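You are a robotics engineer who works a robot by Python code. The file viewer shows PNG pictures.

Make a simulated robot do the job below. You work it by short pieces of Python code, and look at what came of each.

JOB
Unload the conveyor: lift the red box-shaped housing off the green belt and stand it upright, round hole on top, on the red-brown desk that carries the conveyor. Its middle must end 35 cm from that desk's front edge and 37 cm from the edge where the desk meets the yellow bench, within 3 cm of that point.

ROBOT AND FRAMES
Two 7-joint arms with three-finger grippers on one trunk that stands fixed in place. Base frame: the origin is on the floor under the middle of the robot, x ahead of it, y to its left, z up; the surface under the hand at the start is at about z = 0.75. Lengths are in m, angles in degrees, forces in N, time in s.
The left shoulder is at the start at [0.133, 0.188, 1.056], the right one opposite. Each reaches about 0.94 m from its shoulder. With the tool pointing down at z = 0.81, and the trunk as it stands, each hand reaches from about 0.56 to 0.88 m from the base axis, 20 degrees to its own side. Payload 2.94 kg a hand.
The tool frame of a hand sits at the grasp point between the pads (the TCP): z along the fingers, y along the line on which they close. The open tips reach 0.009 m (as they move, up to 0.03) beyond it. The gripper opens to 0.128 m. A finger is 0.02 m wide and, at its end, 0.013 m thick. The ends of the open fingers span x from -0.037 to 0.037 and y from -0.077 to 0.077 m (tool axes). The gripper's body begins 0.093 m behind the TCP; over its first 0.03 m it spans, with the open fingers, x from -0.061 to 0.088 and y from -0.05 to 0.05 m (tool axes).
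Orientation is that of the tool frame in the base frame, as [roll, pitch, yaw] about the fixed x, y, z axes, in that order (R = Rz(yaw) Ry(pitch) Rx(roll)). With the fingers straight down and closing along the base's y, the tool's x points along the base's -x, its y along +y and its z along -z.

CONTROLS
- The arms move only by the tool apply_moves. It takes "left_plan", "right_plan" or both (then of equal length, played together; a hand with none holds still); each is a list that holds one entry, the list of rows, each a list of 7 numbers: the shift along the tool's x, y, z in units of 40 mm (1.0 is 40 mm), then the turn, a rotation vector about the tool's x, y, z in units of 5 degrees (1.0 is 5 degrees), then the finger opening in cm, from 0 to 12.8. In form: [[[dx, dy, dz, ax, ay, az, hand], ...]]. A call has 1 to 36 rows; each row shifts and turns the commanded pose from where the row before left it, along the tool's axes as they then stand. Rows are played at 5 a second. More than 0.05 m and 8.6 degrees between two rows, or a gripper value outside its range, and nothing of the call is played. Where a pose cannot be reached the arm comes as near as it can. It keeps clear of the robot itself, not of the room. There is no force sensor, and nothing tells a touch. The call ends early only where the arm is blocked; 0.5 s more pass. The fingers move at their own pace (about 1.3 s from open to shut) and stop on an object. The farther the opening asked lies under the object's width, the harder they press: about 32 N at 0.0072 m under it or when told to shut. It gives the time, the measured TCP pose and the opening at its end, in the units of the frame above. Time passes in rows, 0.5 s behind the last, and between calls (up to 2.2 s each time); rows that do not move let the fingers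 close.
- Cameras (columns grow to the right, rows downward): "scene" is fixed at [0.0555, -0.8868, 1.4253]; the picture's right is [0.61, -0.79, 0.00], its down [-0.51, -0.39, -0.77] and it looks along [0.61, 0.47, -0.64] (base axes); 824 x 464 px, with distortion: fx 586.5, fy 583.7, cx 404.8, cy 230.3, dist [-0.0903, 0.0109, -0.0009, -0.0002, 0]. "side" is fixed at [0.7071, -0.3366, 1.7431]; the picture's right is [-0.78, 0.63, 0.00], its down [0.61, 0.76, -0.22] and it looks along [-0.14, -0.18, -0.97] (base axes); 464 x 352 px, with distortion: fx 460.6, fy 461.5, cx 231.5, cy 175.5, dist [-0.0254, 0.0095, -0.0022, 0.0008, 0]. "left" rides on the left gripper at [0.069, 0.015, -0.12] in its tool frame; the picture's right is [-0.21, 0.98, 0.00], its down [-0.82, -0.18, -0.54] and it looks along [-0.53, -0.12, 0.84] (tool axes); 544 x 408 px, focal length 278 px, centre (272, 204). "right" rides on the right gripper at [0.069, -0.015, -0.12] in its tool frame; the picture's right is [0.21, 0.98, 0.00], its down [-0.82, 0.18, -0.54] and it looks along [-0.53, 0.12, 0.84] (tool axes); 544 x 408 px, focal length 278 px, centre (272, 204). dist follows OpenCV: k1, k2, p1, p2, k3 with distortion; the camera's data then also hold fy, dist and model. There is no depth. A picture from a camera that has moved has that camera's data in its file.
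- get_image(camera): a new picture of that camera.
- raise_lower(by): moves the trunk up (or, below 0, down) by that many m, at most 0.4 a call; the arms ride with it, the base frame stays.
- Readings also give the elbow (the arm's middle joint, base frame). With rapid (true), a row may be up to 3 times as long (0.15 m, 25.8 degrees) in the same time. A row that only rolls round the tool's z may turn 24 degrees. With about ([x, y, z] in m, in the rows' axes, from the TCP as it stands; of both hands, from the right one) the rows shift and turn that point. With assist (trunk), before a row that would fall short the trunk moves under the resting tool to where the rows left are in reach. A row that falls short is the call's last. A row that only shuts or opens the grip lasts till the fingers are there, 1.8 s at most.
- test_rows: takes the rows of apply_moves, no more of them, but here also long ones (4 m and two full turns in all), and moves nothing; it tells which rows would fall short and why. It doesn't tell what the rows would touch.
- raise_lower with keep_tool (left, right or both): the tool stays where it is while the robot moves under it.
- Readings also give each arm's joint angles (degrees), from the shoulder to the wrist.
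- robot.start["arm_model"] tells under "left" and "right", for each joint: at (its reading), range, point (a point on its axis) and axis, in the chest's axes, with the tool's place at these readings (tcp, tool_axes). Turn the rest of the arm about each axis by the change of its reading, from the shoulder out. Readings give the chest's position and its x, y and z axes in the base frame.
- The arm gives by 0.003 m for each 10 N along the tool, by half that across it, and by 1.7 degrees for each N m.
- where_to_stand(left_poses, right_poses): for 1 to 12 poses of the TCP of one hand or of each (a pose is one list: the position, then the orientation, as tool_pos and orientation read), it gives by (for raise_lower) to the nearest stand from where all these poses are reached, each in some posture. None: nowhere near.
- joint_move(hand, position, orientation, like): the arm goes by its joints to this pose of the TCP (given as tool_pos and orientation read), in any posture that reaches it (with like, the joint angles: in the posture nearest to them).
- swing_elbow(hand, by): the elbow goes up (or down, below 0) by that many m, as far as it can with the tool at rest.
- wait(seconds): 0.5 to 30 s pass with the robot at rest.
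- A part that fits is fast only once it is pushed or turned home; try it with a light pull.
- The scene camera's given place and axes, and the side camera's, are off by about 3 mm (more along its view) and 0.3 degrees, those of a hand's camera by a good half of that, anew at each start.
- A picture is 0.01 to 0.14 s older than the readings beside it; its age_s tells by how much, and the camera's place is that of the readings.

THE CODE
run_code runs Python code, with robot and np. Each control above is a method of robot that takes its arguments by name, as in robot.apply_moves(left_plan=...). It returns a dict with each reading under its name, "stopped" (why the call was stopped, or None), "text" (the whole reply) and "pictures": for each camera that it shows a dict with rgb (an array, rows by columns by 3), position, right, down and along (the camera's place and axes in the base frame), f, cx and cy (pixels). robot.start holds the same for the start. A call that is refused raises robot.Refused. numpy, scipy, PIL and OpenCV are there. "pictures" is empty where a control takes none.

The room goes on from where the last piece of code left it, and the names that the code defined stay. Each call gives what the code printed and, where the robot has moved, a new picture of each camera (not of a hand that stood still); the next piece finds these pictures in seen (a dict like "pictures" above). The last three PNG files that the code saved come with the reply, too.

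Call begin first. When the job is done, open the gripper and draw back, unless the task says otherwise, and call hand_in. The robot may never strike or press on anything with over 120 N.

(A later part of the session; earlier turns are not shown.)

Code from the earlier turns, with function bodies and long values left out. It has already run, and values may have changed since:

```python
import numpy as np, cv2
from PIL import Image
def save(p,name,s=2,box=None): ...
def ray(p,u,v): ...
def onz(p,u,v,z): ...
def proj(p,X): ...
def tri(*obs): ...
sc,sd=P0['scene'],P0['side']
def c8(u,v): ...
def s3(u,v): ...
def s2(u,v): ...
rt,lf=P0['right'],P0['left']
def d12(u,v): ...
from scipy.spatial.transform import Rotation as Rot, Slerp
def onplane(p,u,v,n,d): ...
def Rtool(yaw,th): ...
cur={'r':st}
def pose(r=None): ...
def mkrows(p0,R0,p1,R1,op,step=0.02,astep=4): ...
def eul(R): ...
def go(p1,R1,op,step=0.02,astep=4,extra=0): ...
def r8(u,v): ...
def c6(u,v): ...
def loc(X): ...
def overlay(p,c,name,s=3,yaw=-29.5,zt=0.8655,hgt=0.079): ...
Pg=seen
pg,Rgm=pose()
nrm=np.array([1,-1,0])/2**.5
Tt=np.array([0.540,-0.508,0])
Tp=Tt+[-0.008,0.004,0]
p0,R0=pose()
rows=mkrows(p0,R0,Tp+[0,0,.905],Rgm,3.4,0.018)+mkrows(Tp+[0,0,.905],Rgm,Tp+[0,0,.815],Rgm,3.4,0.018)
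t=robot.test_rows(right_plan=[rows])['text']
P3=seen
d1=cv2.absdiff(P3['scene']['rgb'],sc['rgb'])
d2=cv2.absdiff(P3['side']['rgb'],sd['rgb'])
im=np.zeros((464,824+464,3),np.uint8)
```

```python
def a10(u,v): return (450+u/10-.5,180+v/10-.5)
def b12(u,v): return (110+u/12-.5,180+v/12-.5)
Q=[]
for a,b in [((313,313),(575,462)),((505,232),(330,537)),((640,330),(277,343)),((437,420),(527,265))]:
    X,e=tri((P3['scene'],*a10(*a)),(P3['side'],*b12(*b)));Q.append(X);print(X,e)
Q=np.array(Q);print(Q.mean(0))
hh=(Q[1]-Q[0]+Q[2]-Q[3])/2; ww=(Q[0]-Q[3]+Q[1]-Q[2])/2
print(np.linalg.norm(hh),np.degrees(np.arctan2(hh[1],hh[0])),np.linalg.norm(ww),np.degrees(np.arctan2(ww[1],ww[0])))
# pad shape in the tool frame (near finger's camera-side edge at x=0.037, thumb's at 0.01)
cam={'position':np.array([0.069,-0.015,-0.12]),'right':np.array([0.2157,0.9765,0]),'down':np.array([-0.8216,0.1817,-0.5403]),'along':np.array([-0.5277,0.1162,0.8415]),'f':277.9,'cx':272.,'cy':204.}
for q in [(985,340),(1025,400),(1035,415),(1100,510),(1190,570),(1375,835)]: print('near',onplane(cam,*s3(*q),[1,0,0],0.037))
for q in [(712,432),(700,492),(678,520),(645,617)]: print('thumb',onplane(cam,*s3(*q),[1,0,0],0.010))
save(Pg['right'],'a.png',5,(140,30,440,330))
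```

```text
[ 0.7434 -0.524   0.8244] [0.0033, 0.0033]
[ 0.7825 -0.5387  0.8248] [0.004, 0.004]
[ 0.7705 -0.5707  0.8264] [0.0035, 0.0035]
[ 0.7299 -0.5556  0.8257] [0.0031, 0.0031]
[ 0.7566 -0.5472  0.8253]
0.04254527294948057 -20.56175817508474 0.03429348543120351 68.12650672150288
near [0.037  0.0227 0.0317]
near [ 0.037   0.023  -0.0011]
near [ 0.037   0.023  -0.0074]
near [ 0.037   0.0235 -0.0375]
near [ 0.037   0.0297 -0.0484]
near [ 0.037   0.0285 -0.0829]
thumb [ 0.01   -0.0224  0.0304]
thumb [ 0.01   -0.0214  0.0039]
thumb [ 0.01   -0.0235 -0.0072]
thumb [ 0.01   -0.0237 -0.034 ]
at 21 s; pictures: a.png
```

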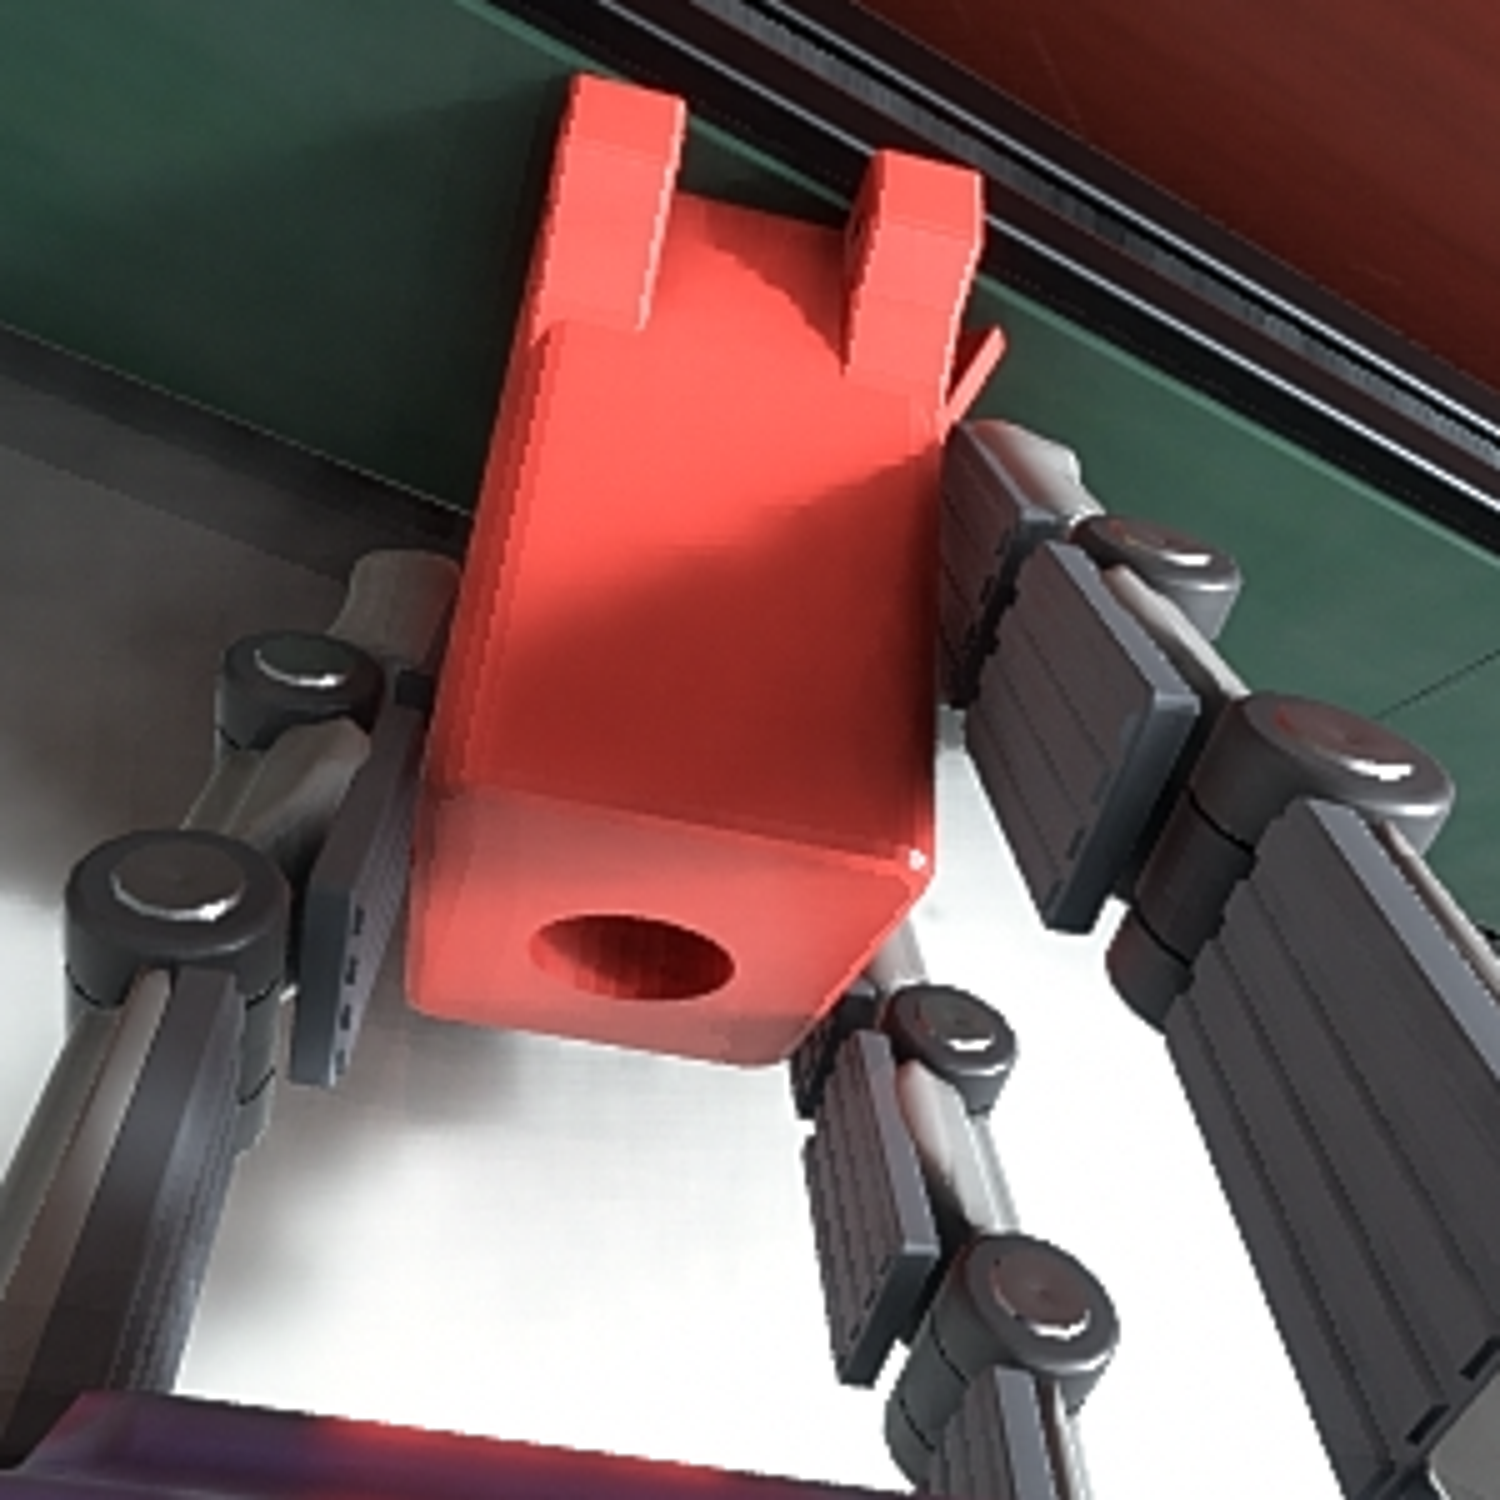

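```python
def hv(y): return np.array([np.cos(np.radians(y)),np.sin(np.radians(y)),0])
def path(way,op,step=0.04,astep=8,start=None):
    # way: list of (p,yaw,tilt); yaw and tilt are interpolated on their own
    rows=[];p,R=start or pose()
    for (pa,ya,ta),(pb,yb,tb) in zip(way[:-1],way[1:]):
        pa=np.array(pa,float);pb=np.array(pb,float)
        n=int(max(1,np.ceil(np.linalg.norm(pb-pa)/step),np.ceil(np.hypot(yb-ya,tb-ta)/astep)))
        for i in range(1,n+1):
            s=i/n;pn=pa+(pb-pa)*s;Rn=Rtool(ya+(yb-ya)*s,ta+(tb-ta)*s)
            rows.append([*map(float,R.T@(pn-p)/.04),*map(float,np.degrees(Rot.from_matrix(R.T@Rn).as_rotvec())/5),op]);p,R=pn,Rn
    return rows
U=np.array([0.757,-0.547,0.793])
R1=Rtool(159,-40);G1=U-0.018*R1[:,2]
p0,R0=pose()
M=np.array([0.58,-0.54,0.81])
for psi in (53,233):
    way=[(p0,-29,30),([0.58,-0.49,0.95],-29,0),([0.62,-0.49,0.95],159,0),(G1-0.1*R1[:,2],159,-40),(G1,159,-40),(G1+[-0.03,0.01,0.02],159,-40),(M+[0,0,.03],159,-40),(M+[0,0,.03],psi,40),(M,psi,40),(M+[0,0,.1],psi,40),(M+[0,0,.12],psi,-50),(M,psi,-50),(M+[0,0,.03],psi,-50),(M+[0,0,.03],-30 if psi<100 else 150,50)]
    rows=path(way,7.6,0.3,35)
    print(psi,len(rows),[len(path(way[:k],7.6,0.3,35)) for k in range(2,len(way)+1)])
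    try: print(robot.test_rows(right_plan=[rows])['text'])
    except Exception as e: print(e)
```

```text
53 27 [1, 7, 9, 10, 11, 12, 16, 17, 18, 21, 22, 23, 27]
every row is in reach
233 27 [1, 7, 9, 10, 11, 12, 16, 17, 18, 21, 22, 23, 27]
right hand would fall short: row 14, 15, 16, 17, 18, 19, 20, 21, 22, 23, 24, 25, 26, 27 (row 14: joint 7 at its end (1 is at the shoulder); short by 0.001 m and 23.0 degrees; no clear posture reaches the last pose from here; it does with the tool turned by [-15.0, -26.0, 0.0] degrees about the base axes; with assist the robot looks for a place from which the rows are in reach)
at 21 s; pictures: scene, side
```

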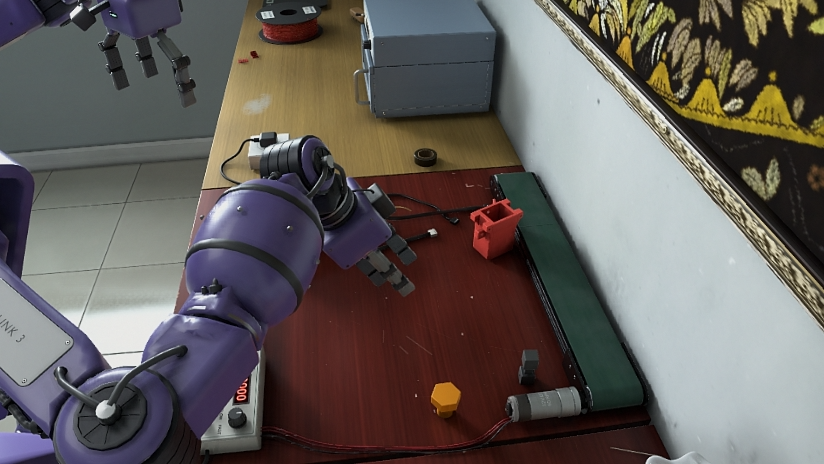

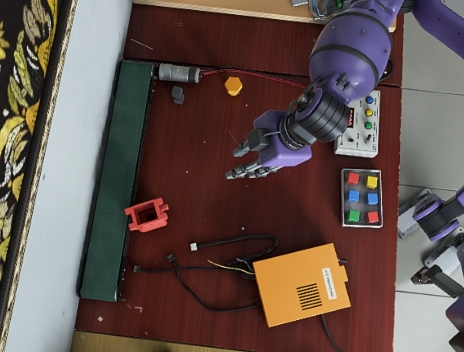

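```python
def play(rows):
    for i in range(0,len(rows),36):
        r=robot.apply_moves(right_plan=[rows[i:i+36]]);cur['r']=r
        print(r['stopped'],r['t'],r['right_tool_pos'],r['right_orientation'],r['right_opening'],r['right_joint angles'],r['right_elbow'],r['chest position'])
        if r['stopped']: break
    return r
p0,R0=pose()
way=[(p0,-29,30),([0.56,-0.49,0.94],-29,20),([0.60,-0.49,0.95],30,0),([0.64,-0.50,0.94],120,-10),(G1-0.11*R1[:,2],159,-40)]
rows=path(way,7.6,0.02,6);print(len(rows))
r=play(rows+[[0,0,0,0,0,0,7.6]])
```

```text
42
None 28.2 [0.6514, -0.5069, 0.9254] [-179.8, -20.1, -47.0] 0.0755 [-7.3, 126.1, 33.9, 82.2, 101.0, -68.8, -117.1] [0.268, -0.4854, 1.1989] [0.0811, 0.0005, 1.0554]
None 29.7 [0.6794, -0.5178, 0.8916] [-179.9, -40.2, -21.1] 0.0755 [-4.7, 112.7, 30.8, 96.3, 74.0, -46.9, -125.8] [0.2122, -0.53, 1.1512] [0.0811, 0.0003, 1.0554]
at 30 s; pictures: scene, right, side
```

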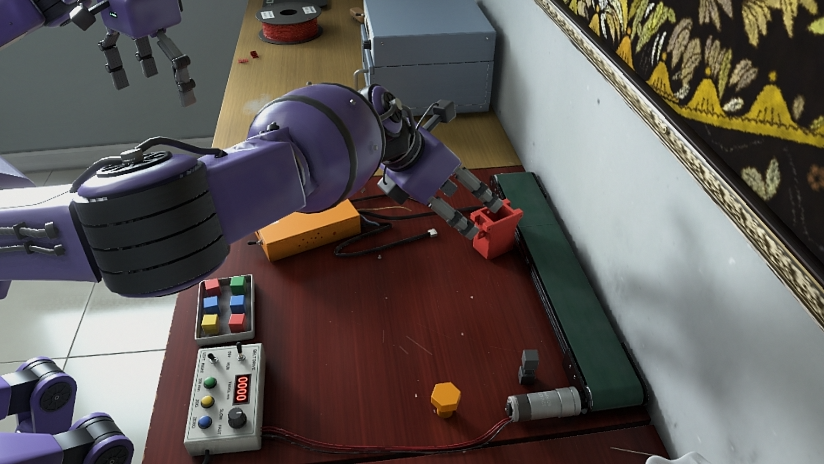

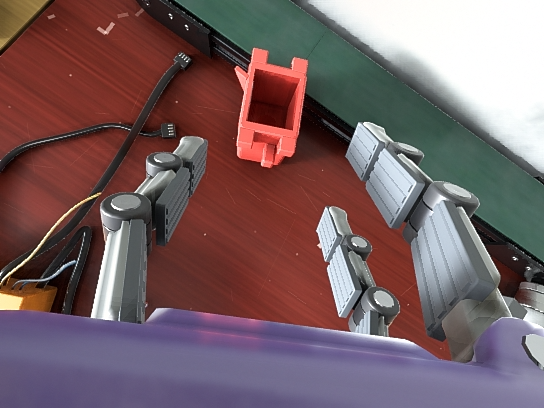

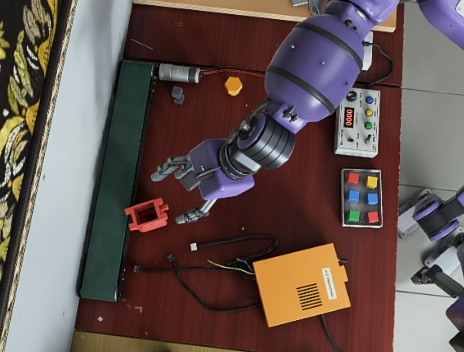

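```python
P4=seen;r4=P4['right']
save(r4,'a.png',8,(205,25,345,185))
```

```text
at 30 s; pictures: a.png
```

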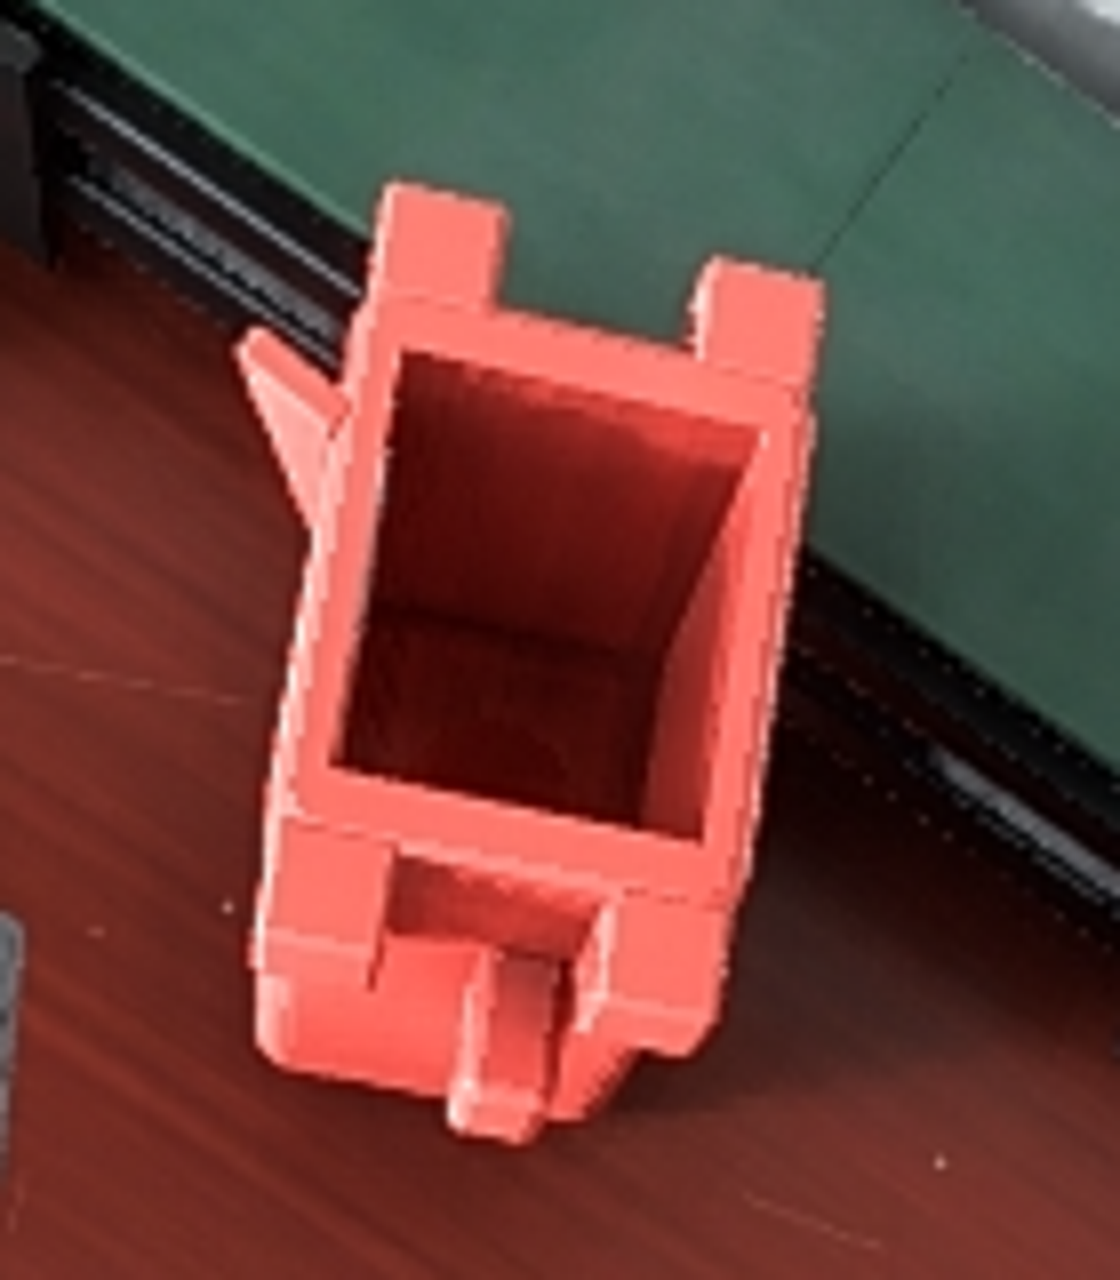

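```python
def e8(u,v): return (205+u/8-.5,25+v/8-.5)
Q=[]
for a,b,c in [((313,313),(575,462),(331,766)),((505,232),(330,537),(402,350)),((640,330),(277,343),(765,430)),((437,420),(527,265),(702,843))]:
    X,e=tri((P3['scene'],*a10(*a)),(P3['side'],*b12(*b)),(r4,*e8(*c)));Q.append(onz(r4,*e8(*c),0.826));print(X,e,Q[-1])
Q=np.array(Q);Uc=Q.mean(0);print(Uc)
hh=(Q[1]-Q[0]+Q[2]-Q[3])/2; ww=(Q[0]-Q[3]+Q[1]-Q[2])/2
print(np.linalg.norm(hh),np.degrees(np.arctan2(hh[1],hh[0])),np.linalg.norm(ww),np.degrees(np.arctan2(ww[1],ww[0])))
B2=Rot.from_euler('z',np.arctan2(hh[1],hh[0])).as_matrix()
l2=lambda X:B2.T@(X-[Uc[0],Uc[1],0])
for n,q in dict(footFL=(388,183),footFR=(825,280),footNL=(262,935),footNR=(715,1015),fintip=(247,337),finroot=(345,410),sideL=(318,600),sideR=(778,650)).items(): print(n,l2(onz(r4,*e8(*q),0.826)))
X,e=tri((P3['scene'],*a10(285,585)),(P3['side'],*b12(700,325)),(r4,*e8(490,1135)));print('lug',l2(X),e)
for q in [(30,10),(365,235),(810,550),(1115,765)]:
    X=onz(r4,*e8(*q),0.786);print('belt',l2(X),X[0]-X[1])
for q in [(60,230),(800,690),(1110,965)]:
    X=onz(r4,*e8(*q),0.749);print('rail',l2(X),X[0]-X[1])
print('specks',tri((r4,*s3(1632*319/544,1224*246/408)),(rt,*s3(568,589)),(sd,*s3(561,516))))
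print('base',l2(onz(r4,*e8(275,1062),0.749)),l2(onz(r4,*e8(580,1118),0.749)))
```

```text
[ 0.745  -0.523   0.8243] [0.0037, 0.0037, 0.0027] [ 0.7467 -0.5214  0.826 ]
[ 0.7842 -0.5377  0.8255] [0.0047, 0.0042, 0.0033] [ 0.7874 -0.5363  0.826 ]
[ 0.7717 -0.5703  0.827 ] [0.0042, 0.0031, 0.0024] [ 0.7749 -0.5707  0.826 ]
[ 0.7315 -0.5553  0.8259] [0.004, 0.0028, 0.0025] [ 0.7341 -0.5554  0.826 ]
[ 0.7608 -0.546   0.826 ]
0.043461792845307115 -20.32412930739614 0.03641156626957409 69.81678945294883
footFL [0.0386 0.0224 0.826 ]
footFR [ 0.0393 -0.0221  0.826 ]
footNL [-0.0393  0.0217  0.826 ]
footNR [-0.0385 -0.0218  0.826 ]
fintip [0.0193 0.0331 0.826 ]
finroot [0.0141 0.0227 0.826 ]
sideL [-0.0056  0.022   0.826 ]
sideR [-0.0007 -0.0228  0.826 ]
lug [-0.0454 -0.007   0.7903] [0.0017, 0.0026, 0.0022]
belt [0.079  0.0682 0.786 ] 1.367954863480653
belt [0.0608 0.0259 0.786 ] 1.3696735018419497
belt [ 0.0342 -0.0319  0.786 ] 1.369590087414652
belt [ 0.0157 -0.0723  0.786 ] 1.3696675736588493
rail [0.0776 0.0672 0.749 ] 1.3668503846688063
rail [ 0.0361 -0.0402  0.749 ] 1.3767981593735934
rail [ 0.0065 -0.088   0.749 ] 1.3670420988363334
specks (array([ 0.6359, -0.5835,  0.7445]), [0.0025, 0.0002, 0.0026])
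base [-0.0286  0.0206  0.749 ] [-0.0284 -0.0194  0.749 ]
at 30 s; pictures: none, as the robot has not moved
```

```python
yw=159.6
R1=Rtool(yw,-40)
G1=np.array([0.7595,-0.5463,0.805])-0.012*hv(yw-180)
r=go(G1-0.035*R1[:,2],R1,7.2,0.01,3,extra=2)
```

```text
None 31.8 [0.7285, -0.5338, 0.8318] [-179.9, -40.1, -20.6] 0.0718 [-22.1, 128.4, 27.5, 82.5, 84.7, -26.4, -124.3] [0.2881, -0.4786, 1.1736] [0.0811, 0.0005, 1.0554]
at 32 s; pictures: scene, right, side
```

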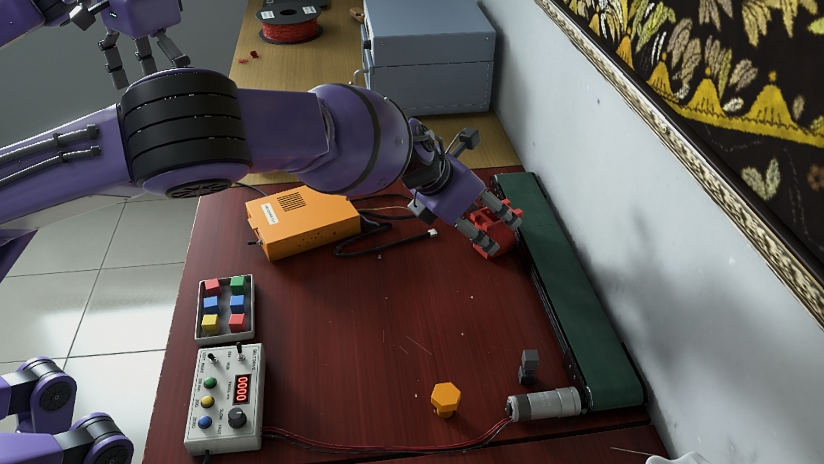

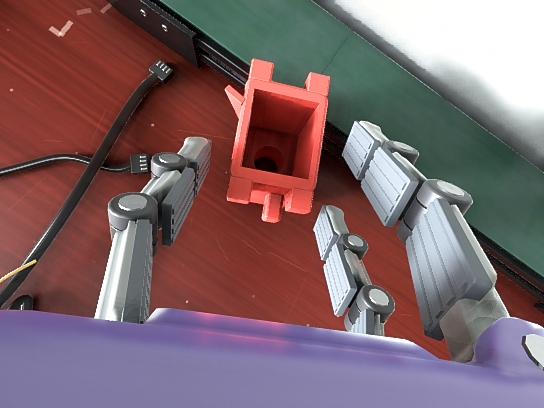

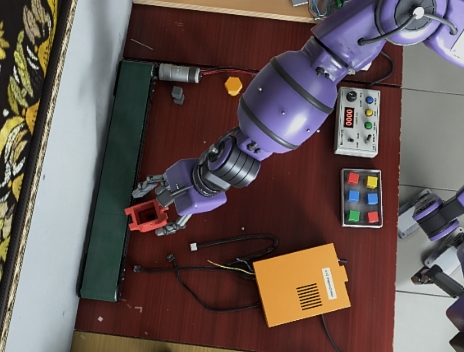

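```python
r5=seen['right']
print(np.mean([onz(r5,*q,0.826) for q in [(241.5,166),(253.5,89),(318,103),(307,179)]],0))
r=go(G1,R1,7.2,0.006,3,extra=2)
save(robot.get_image(camera='scene')['pictures']['scene'],'a.png',8,(420,160,560,290))
```

```text
[ 0.7606 -0.5455  0.826 ]
None 33.5 [0.7459, -0.5429, 0.8053] [179.8, -39.7, -20.3] 0.0718 [-31.4, 133.8, 29.8, 74.9, 92.8, -21.2, -128.9] [0.3186, -0.4632, 1.163] [0.081, 0.0005, 1.0554]
at 34 s; pictures: scene, right, side, a.png
```

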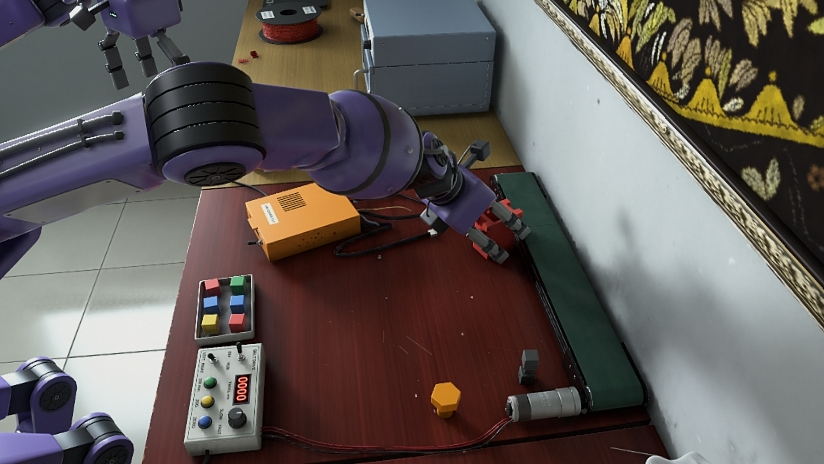

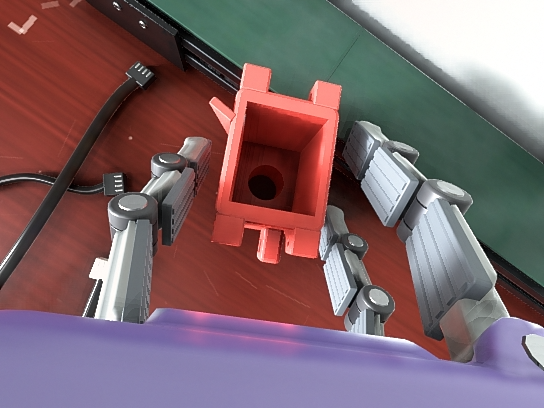

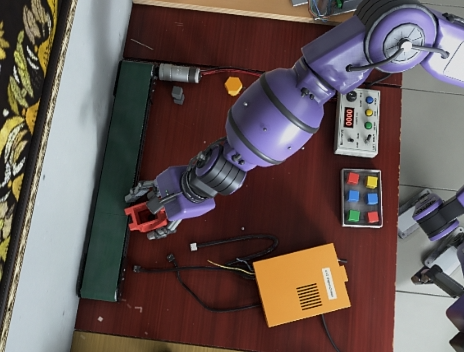

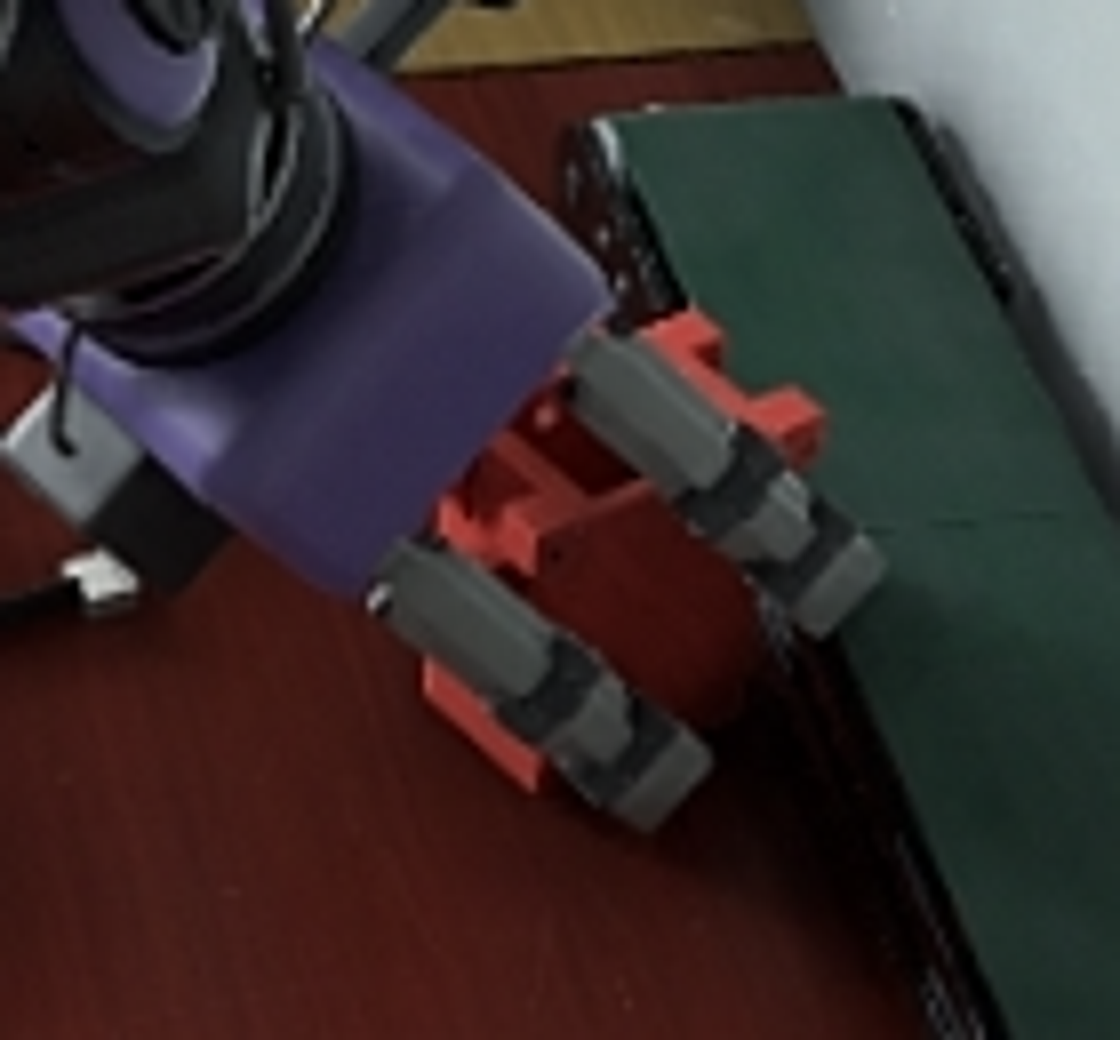

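```python
r=go(G1+[0.0005,0.0005,0],R1,6.0,0.006,3,extra=1)
r=play([[0,0,0,0,0,0,o] for o in (5.2,4.6,4.1,4.1,4.1,4.1)])
save(robot.get_image(camera='scene')['pictures']['scene'],'a.png',8,(420,160,560,290))
```

```text
None 34.4 [0.7499, -0.5424, 0.8049] [-179.9, -40.1, -20.3] 0.0597 [-32.0, 133.9, 30.3, 74.4, 93.6, -20.6, -129.8] [0.3189, -0.4623, 1.1629] [0.0812, 0.0005, 1.0554]
None 36.6 [0.7498, -0.5425, 0.805] [-179.9, -40.1, -20.3] 0.046 [-32.0, 133.9, 30.3, 74.4, 93.6, -20.6, -129.8] [0.3189, -0.4623, 1.1629] [0.0812, 0.0005, 1.0554]
at 37 s; pictures: scene, right, side, a.png
```

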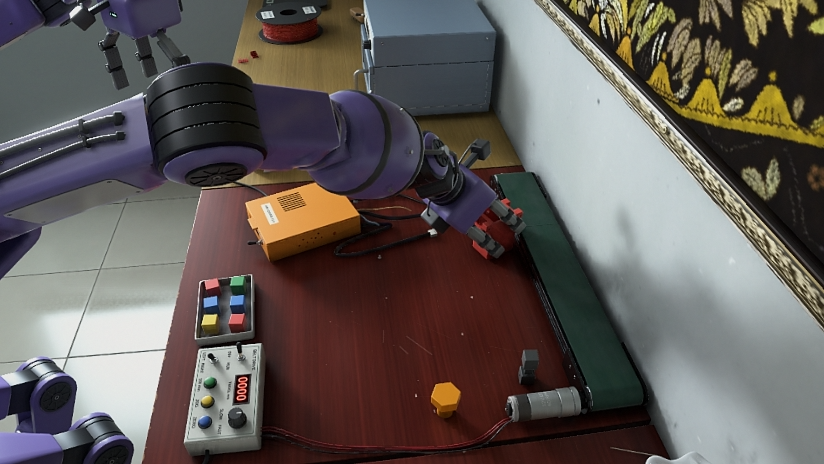

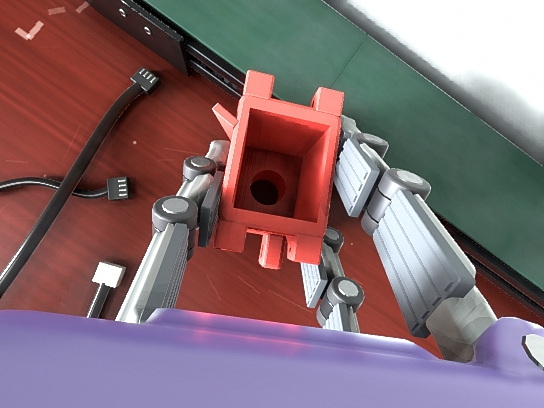

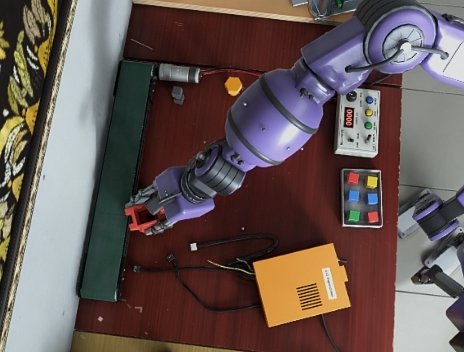

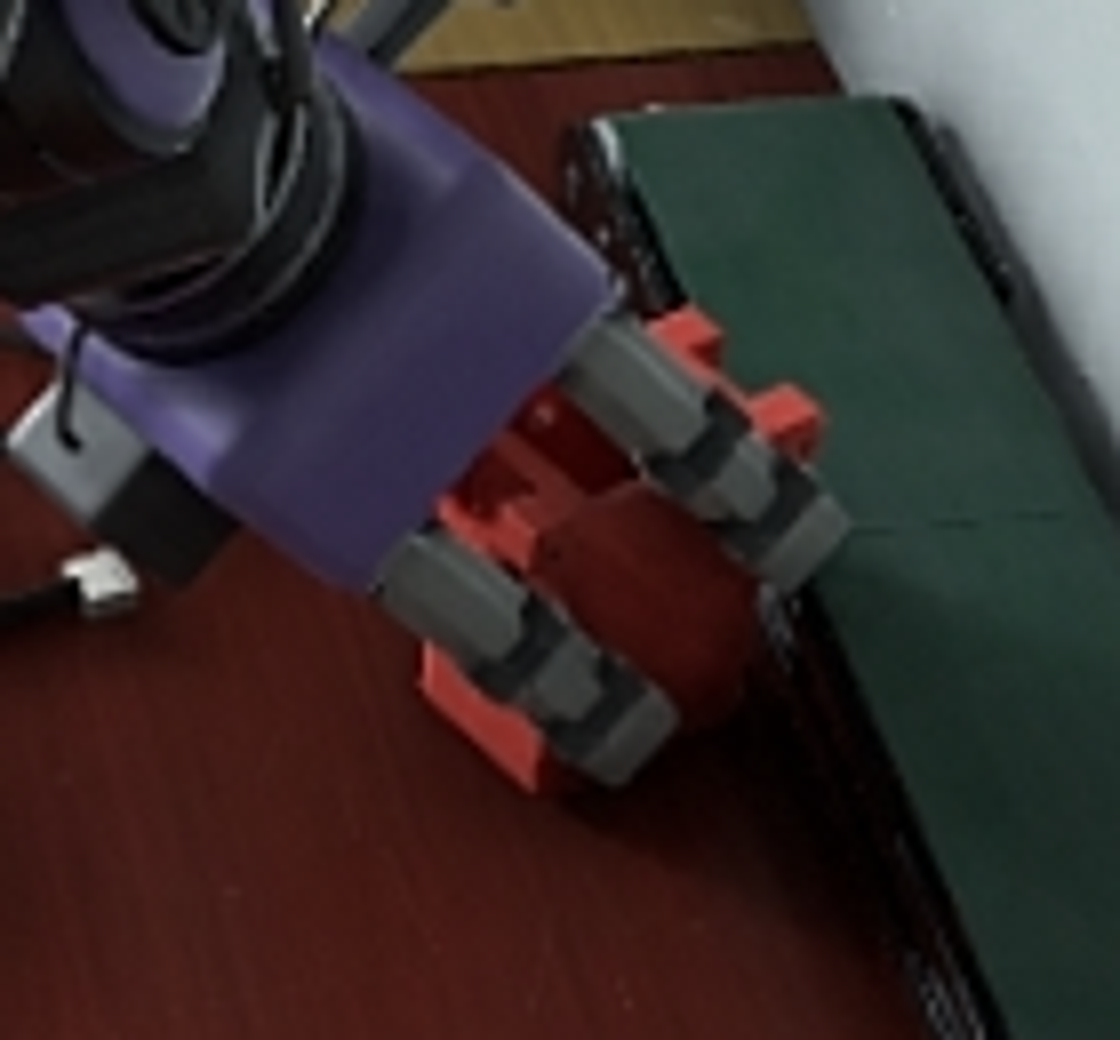

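```python
Pg1=seen;pg1,Rg1=pose()
def redmask(p):
    a=p['rgb'].astype(int);return (a[...,0]>200)&(a[...,1]<150)&(a[...,0]-a[...,1]>80)
def check(ref):
    p=robot.get_image(camera='right')['pictures']['right']
    a,b=redmask(ref),redmask(p)
    print('iou',round((a&b).sum()/(a|b).sum(),3),np.argwhere(a).mean(0),np.argwhere(b).mean(0));return p
OP=4.1
p0,_=pose()
r=play(path([(p0,yw,-40),(p0+[-0.005,0.003,0.015],yw,-40),(p0+[-0.05,0.01,0.015],yw,-40)],OP,0.007))
check(Pg1['right'])
r=robot.wait(seconds=5);cur['r']=r;print(r['right_opening'])
_=check(Pg1['right'])
```

```text
None 39.0 [0.7, -0.5308, 0.8205] [-179.8, -40.1, -20.3] 0.046 [-18.3, 123.6, 25.4, 89.2, 75.1, -27.9, -118.0] [0.2623, -0.5004, 1.1672] [0.0811, 0.0004, 1.0554]
iou 0.373 [187.1907 288.641 ] [207.8501 286.2257]
0.046
iou 0.606 [187.1907 288.641 ] [200.9163 288.8034]
at 44 s; pictures: scene, right, side
```

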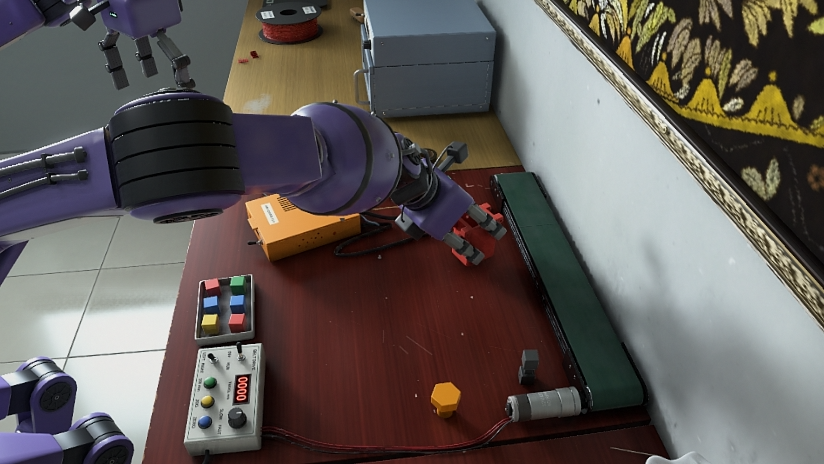

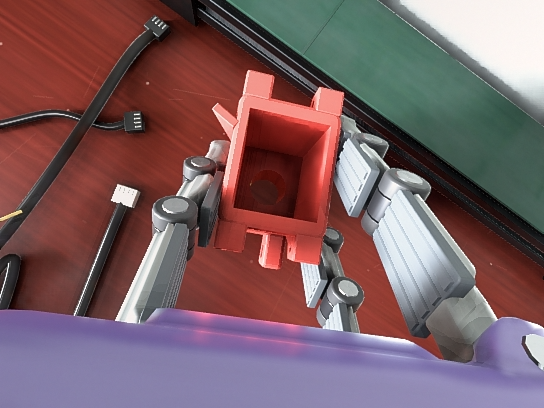

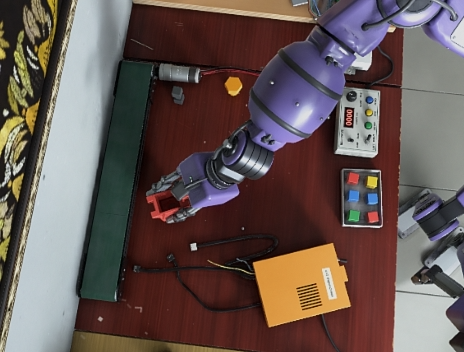

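```python
def check(ref,box=(235,95,335,235)):
    p=robot.get_image(camera='right')['pictures']['right']
    g=lambda q:cv2.Laplacian(cv2.GaussianBlur(q['rgb'][...,0].astype(np.float32),(0,0),1),cv2.CV_32F)
    a,b=g(ref),g(p);x0,y0,x1,y1=box
    m=cv2.matchTemplate(b[y0-20:y1+20,x0-20:x1+20],a[y0:y1,x0:x1],cv2.TM_CCOEFF_NORMED)
    _,v,_,l=cv2.minMaxLoc(m);print('match',round(v,2),'shift px',l[0]-20,l[1]-20);return max(abs(l[0]-20),abs(l[1]-20))<=2 and v>.5
print('bolt',tri((sc,*s2(892,787)),(sd,*s3(700,255))),'gray',tri((sc,*s2(1060,710)),(sd,*s3(531,272))),'psu',tri((sc,*s2(720,430)),(sd,*s3(760,787))))
M=np.array([0.60,-0.505,0.0])
p0,_=pose()
r=play(path([(p0,yw,-40),([0.63,-0.52,0.83],yw,-40)],OP,0.01))
if check(Pg1['right']):
    p0,_=pose()
    r=play(path([(p0,yw,-40),(M+[0,0,.833],106,0)],OP,0.01,3.5))
    check(Pg1['right'])
```

```text
bolt (array([ 0.4349, -0.6664,  0.787 ]), [0.0034, 0.0034]) gray (array([ 0.5437, -0.7271,  0.8023]), [0.0041, 0.0041]) psu (array([ 0.6466, -0.3382,  0.7873]), [0.0026, 0.0026])
None 45.9 [0.6307, -0.5205, 0.8287] [179.7, -39.9, -20.5] 0.046 [-6.8, 103.3, 29.5, 105.2, 61.5, -46.9, -120.2] [0.1743, -0.5486, 1.106] [0.081, 0.0003, 1.0554]
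match 0.9 shift px 0 0
None 50.3 [0.5983, -0.505, 0.8352] [-179.9, -0.2, -73.9] 0.046 [-19.1, 126.9, 31.6, 75.7, 122.7, -68.7, -104.9] [0.2813, -0.484, 1.1778] [0.0811, 0.0005, 1.0554]
match 0.58 shift px 0 0
at 50 s; pictures: scene, right, side
```

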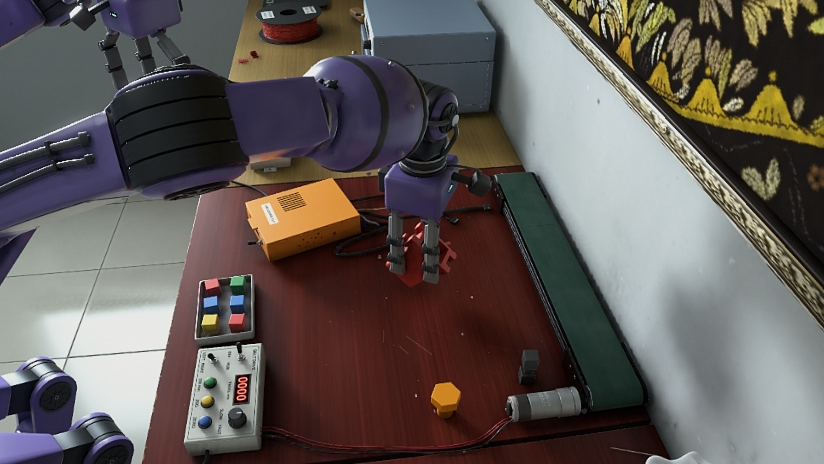

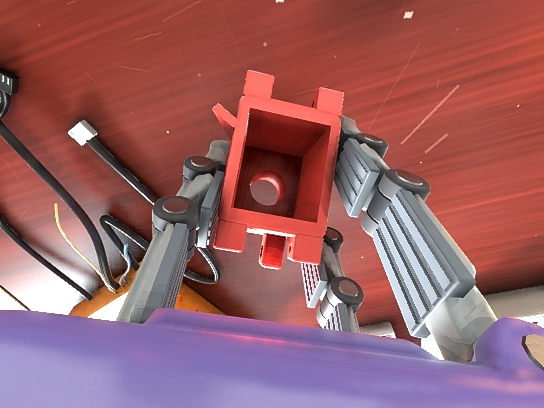

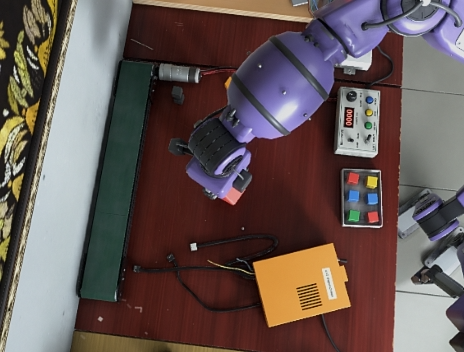

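```python
p0,_=pose()
r=play(path([(p0,106,0),(M+[0,0,.828],53,40),(M+[0,0,.812],53,40)],OP,0.006,3.5)+[[0,0,0,0,0,0,OP]]*2)
check(Pg1['right'])
save(robot.get_image(camera='scene')['pictures']['scene'],'a.png',6,(340,190,560,400))
```

```text
None 55.2 [0.6015, -0.5047, 0.8117] [179.6, 40.1, -127.4] 0.046 [-34.2, 113.5, 38.0, 72.1, 165.0, -54.7, -90.9] [0.2172, -0.533, 1.1317] [0.0811, 0.0005, 1.0554]
match 0.49 shift px 0 0
at 55 s; pictures: scene, right, side, a.png
```

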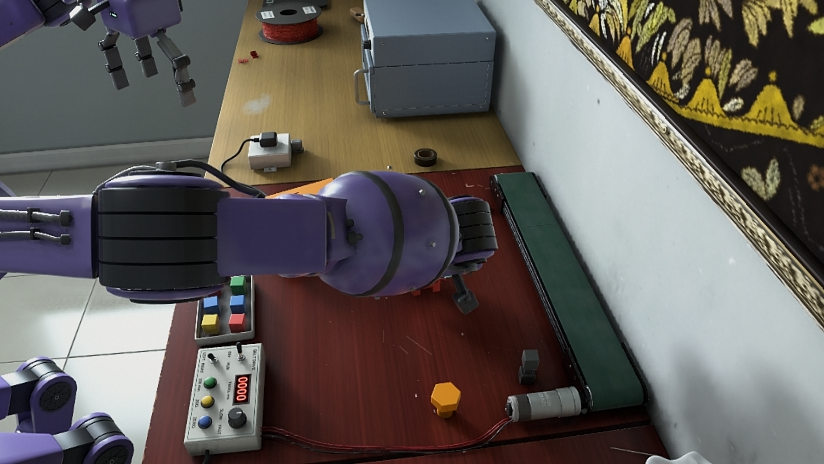

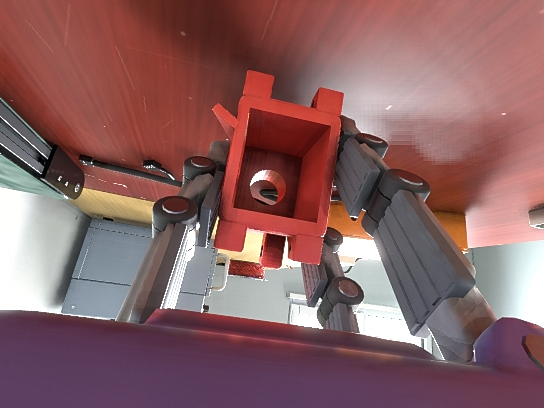

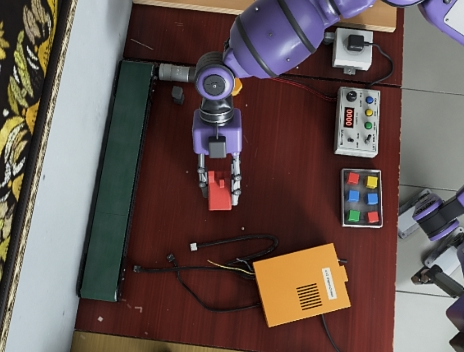

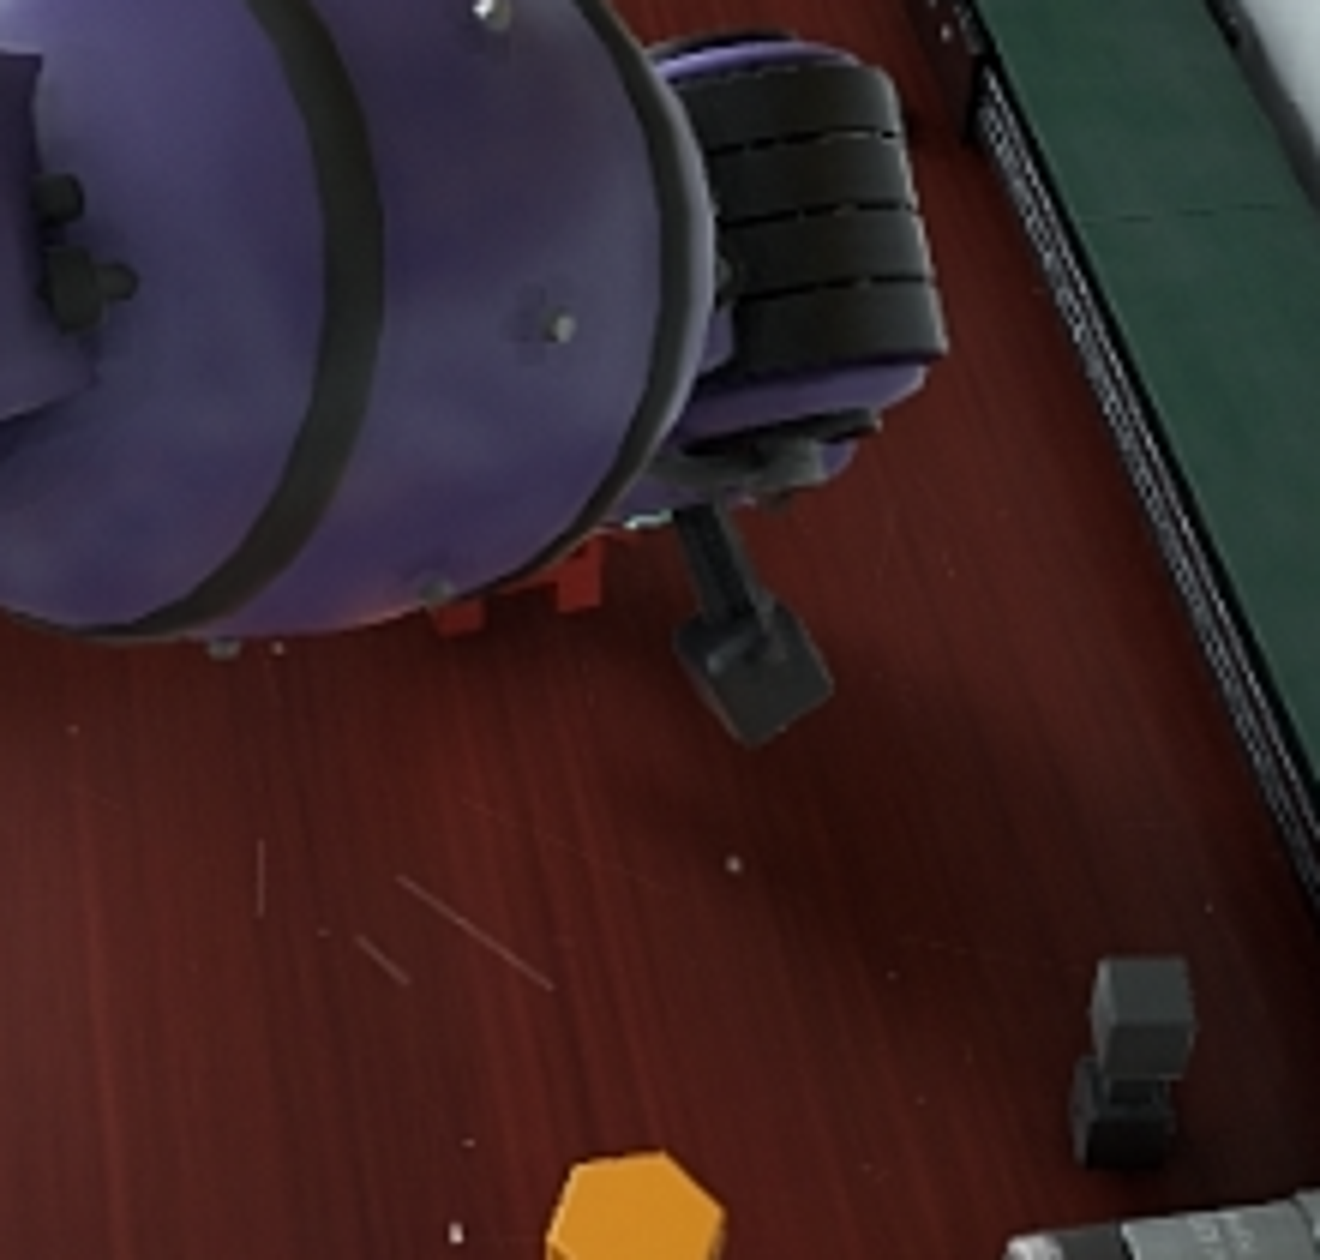

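```python
p0,R0=pose()
rows=mkrows(p0,R0,p0+[0,0,0.7985-p0[2]],R0,OP,0.003)+[[0,0,0,0,0,0,OP]]*2
t=robot.test_rows(right_plan=[rows])['text'];print(t)
r=play(rows);check(Pg1['right'])
```

```text
every row is in reach
None 56.7 [0.6014, -0.5062, 0.7979] [179.6, 40.1, -127.4] 0.046 [-52.6, 114.0, 55.4, 70.6, 165.0, -54.1, -92.3] [0.2221, -0.5318, 1.1268] [0.0812, 0.0005, 1.0554]
match 0.56 shift px 0 0
at 57 s; pictures: scene, right, side
```

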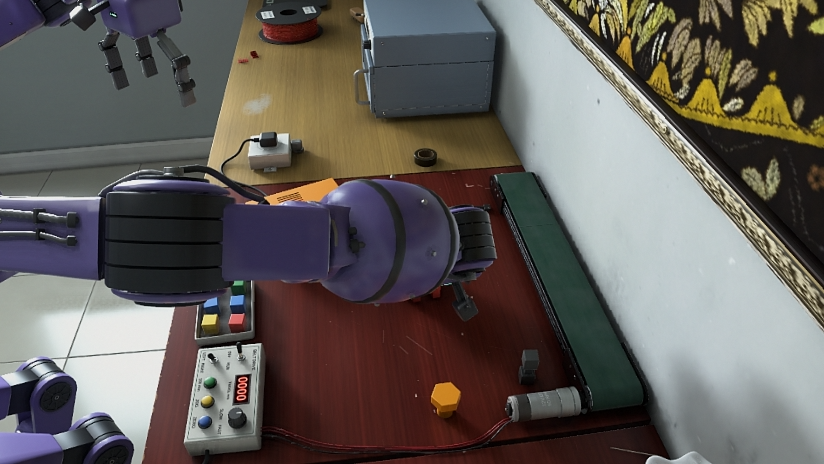

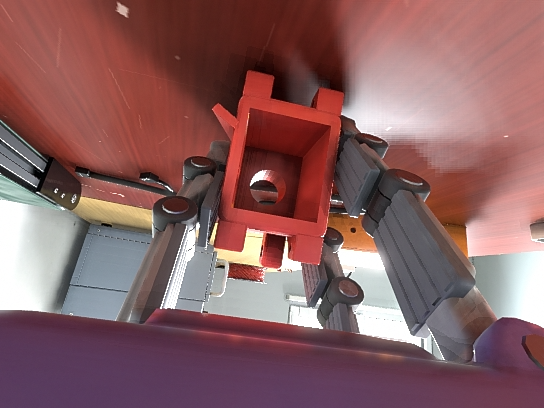

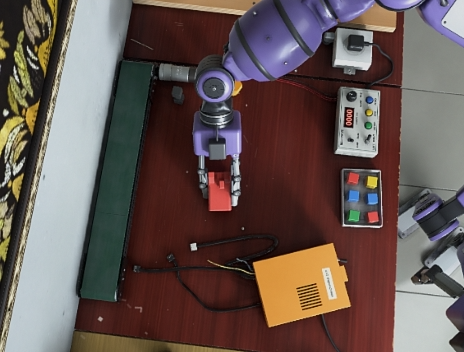

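```python
r=play([[0,0,0,0,0,0,o] for o in (4.5,4.9,5.4,6.2,7.5,7.5,7.5)])
```

```text
None 59.1 [0.6011, -0.5052, 0.7973] [179.7, 40.2, -127.3] 0.0743 [-52.5, 113.9, 55.4, 70.9, 164.8, -53.9, -92.2] [0.2196, -0.5293, 1.1284] [0.0812, 0.0005, 1.0554]
at 59 s; pictures: scene, right, side
```

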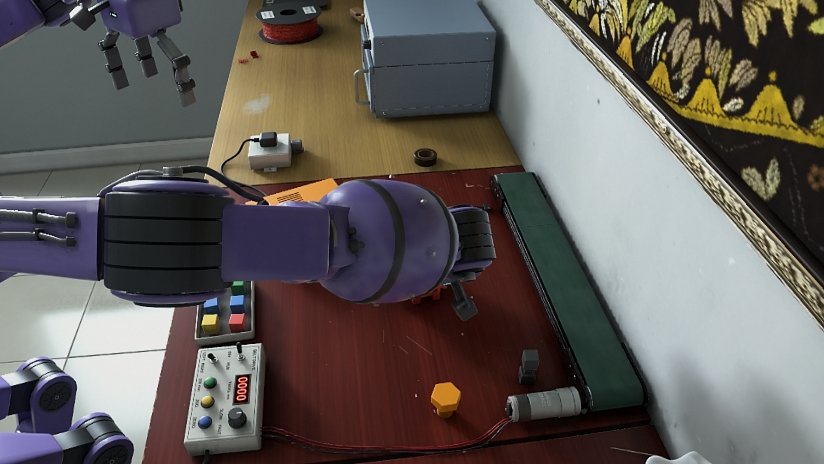

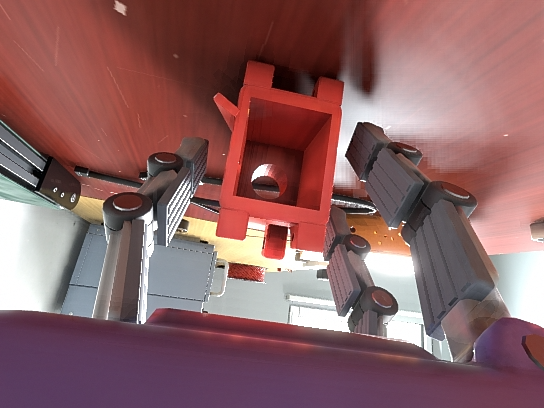

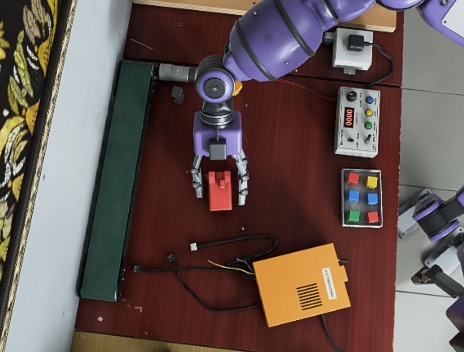

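```python
p0,R0=pose()
R2=Rtool(53,-48)
Lc=np.array([0.6015,-0.505,0.78])+0.014*hv(53)
way=[(p0,52.7,40),(p0+[0,0,0.04]-0.012*hv(53),53,36),(p0+[0,0,0.11]-0.012*hv(53),53,25),(p0+[0,0,0.13]+0.02*hv(53),53,0),(Lc-0.13*R2[:,2]+[0,0,.015],53,-48)]
t=robot.test_rows(right_plan=[path(way,8.0,0.03,8)])['text'];print(t)
if 'every row' in t:
    r=play(path(way,8.0,0.01,4)+[[0,0,0,0,0,0,8.0]])
```

```text
right hand would fall short: row 13, 14, 15 (row 13: joint 2 at its end (1 is at the shoulder); short by 0.006 m and 3.0 degrees; another posture of the arm reaches the last pose; with assist the robot looks for a place from which the rows are in reach)
at 59 s; pictures: scene, side
```

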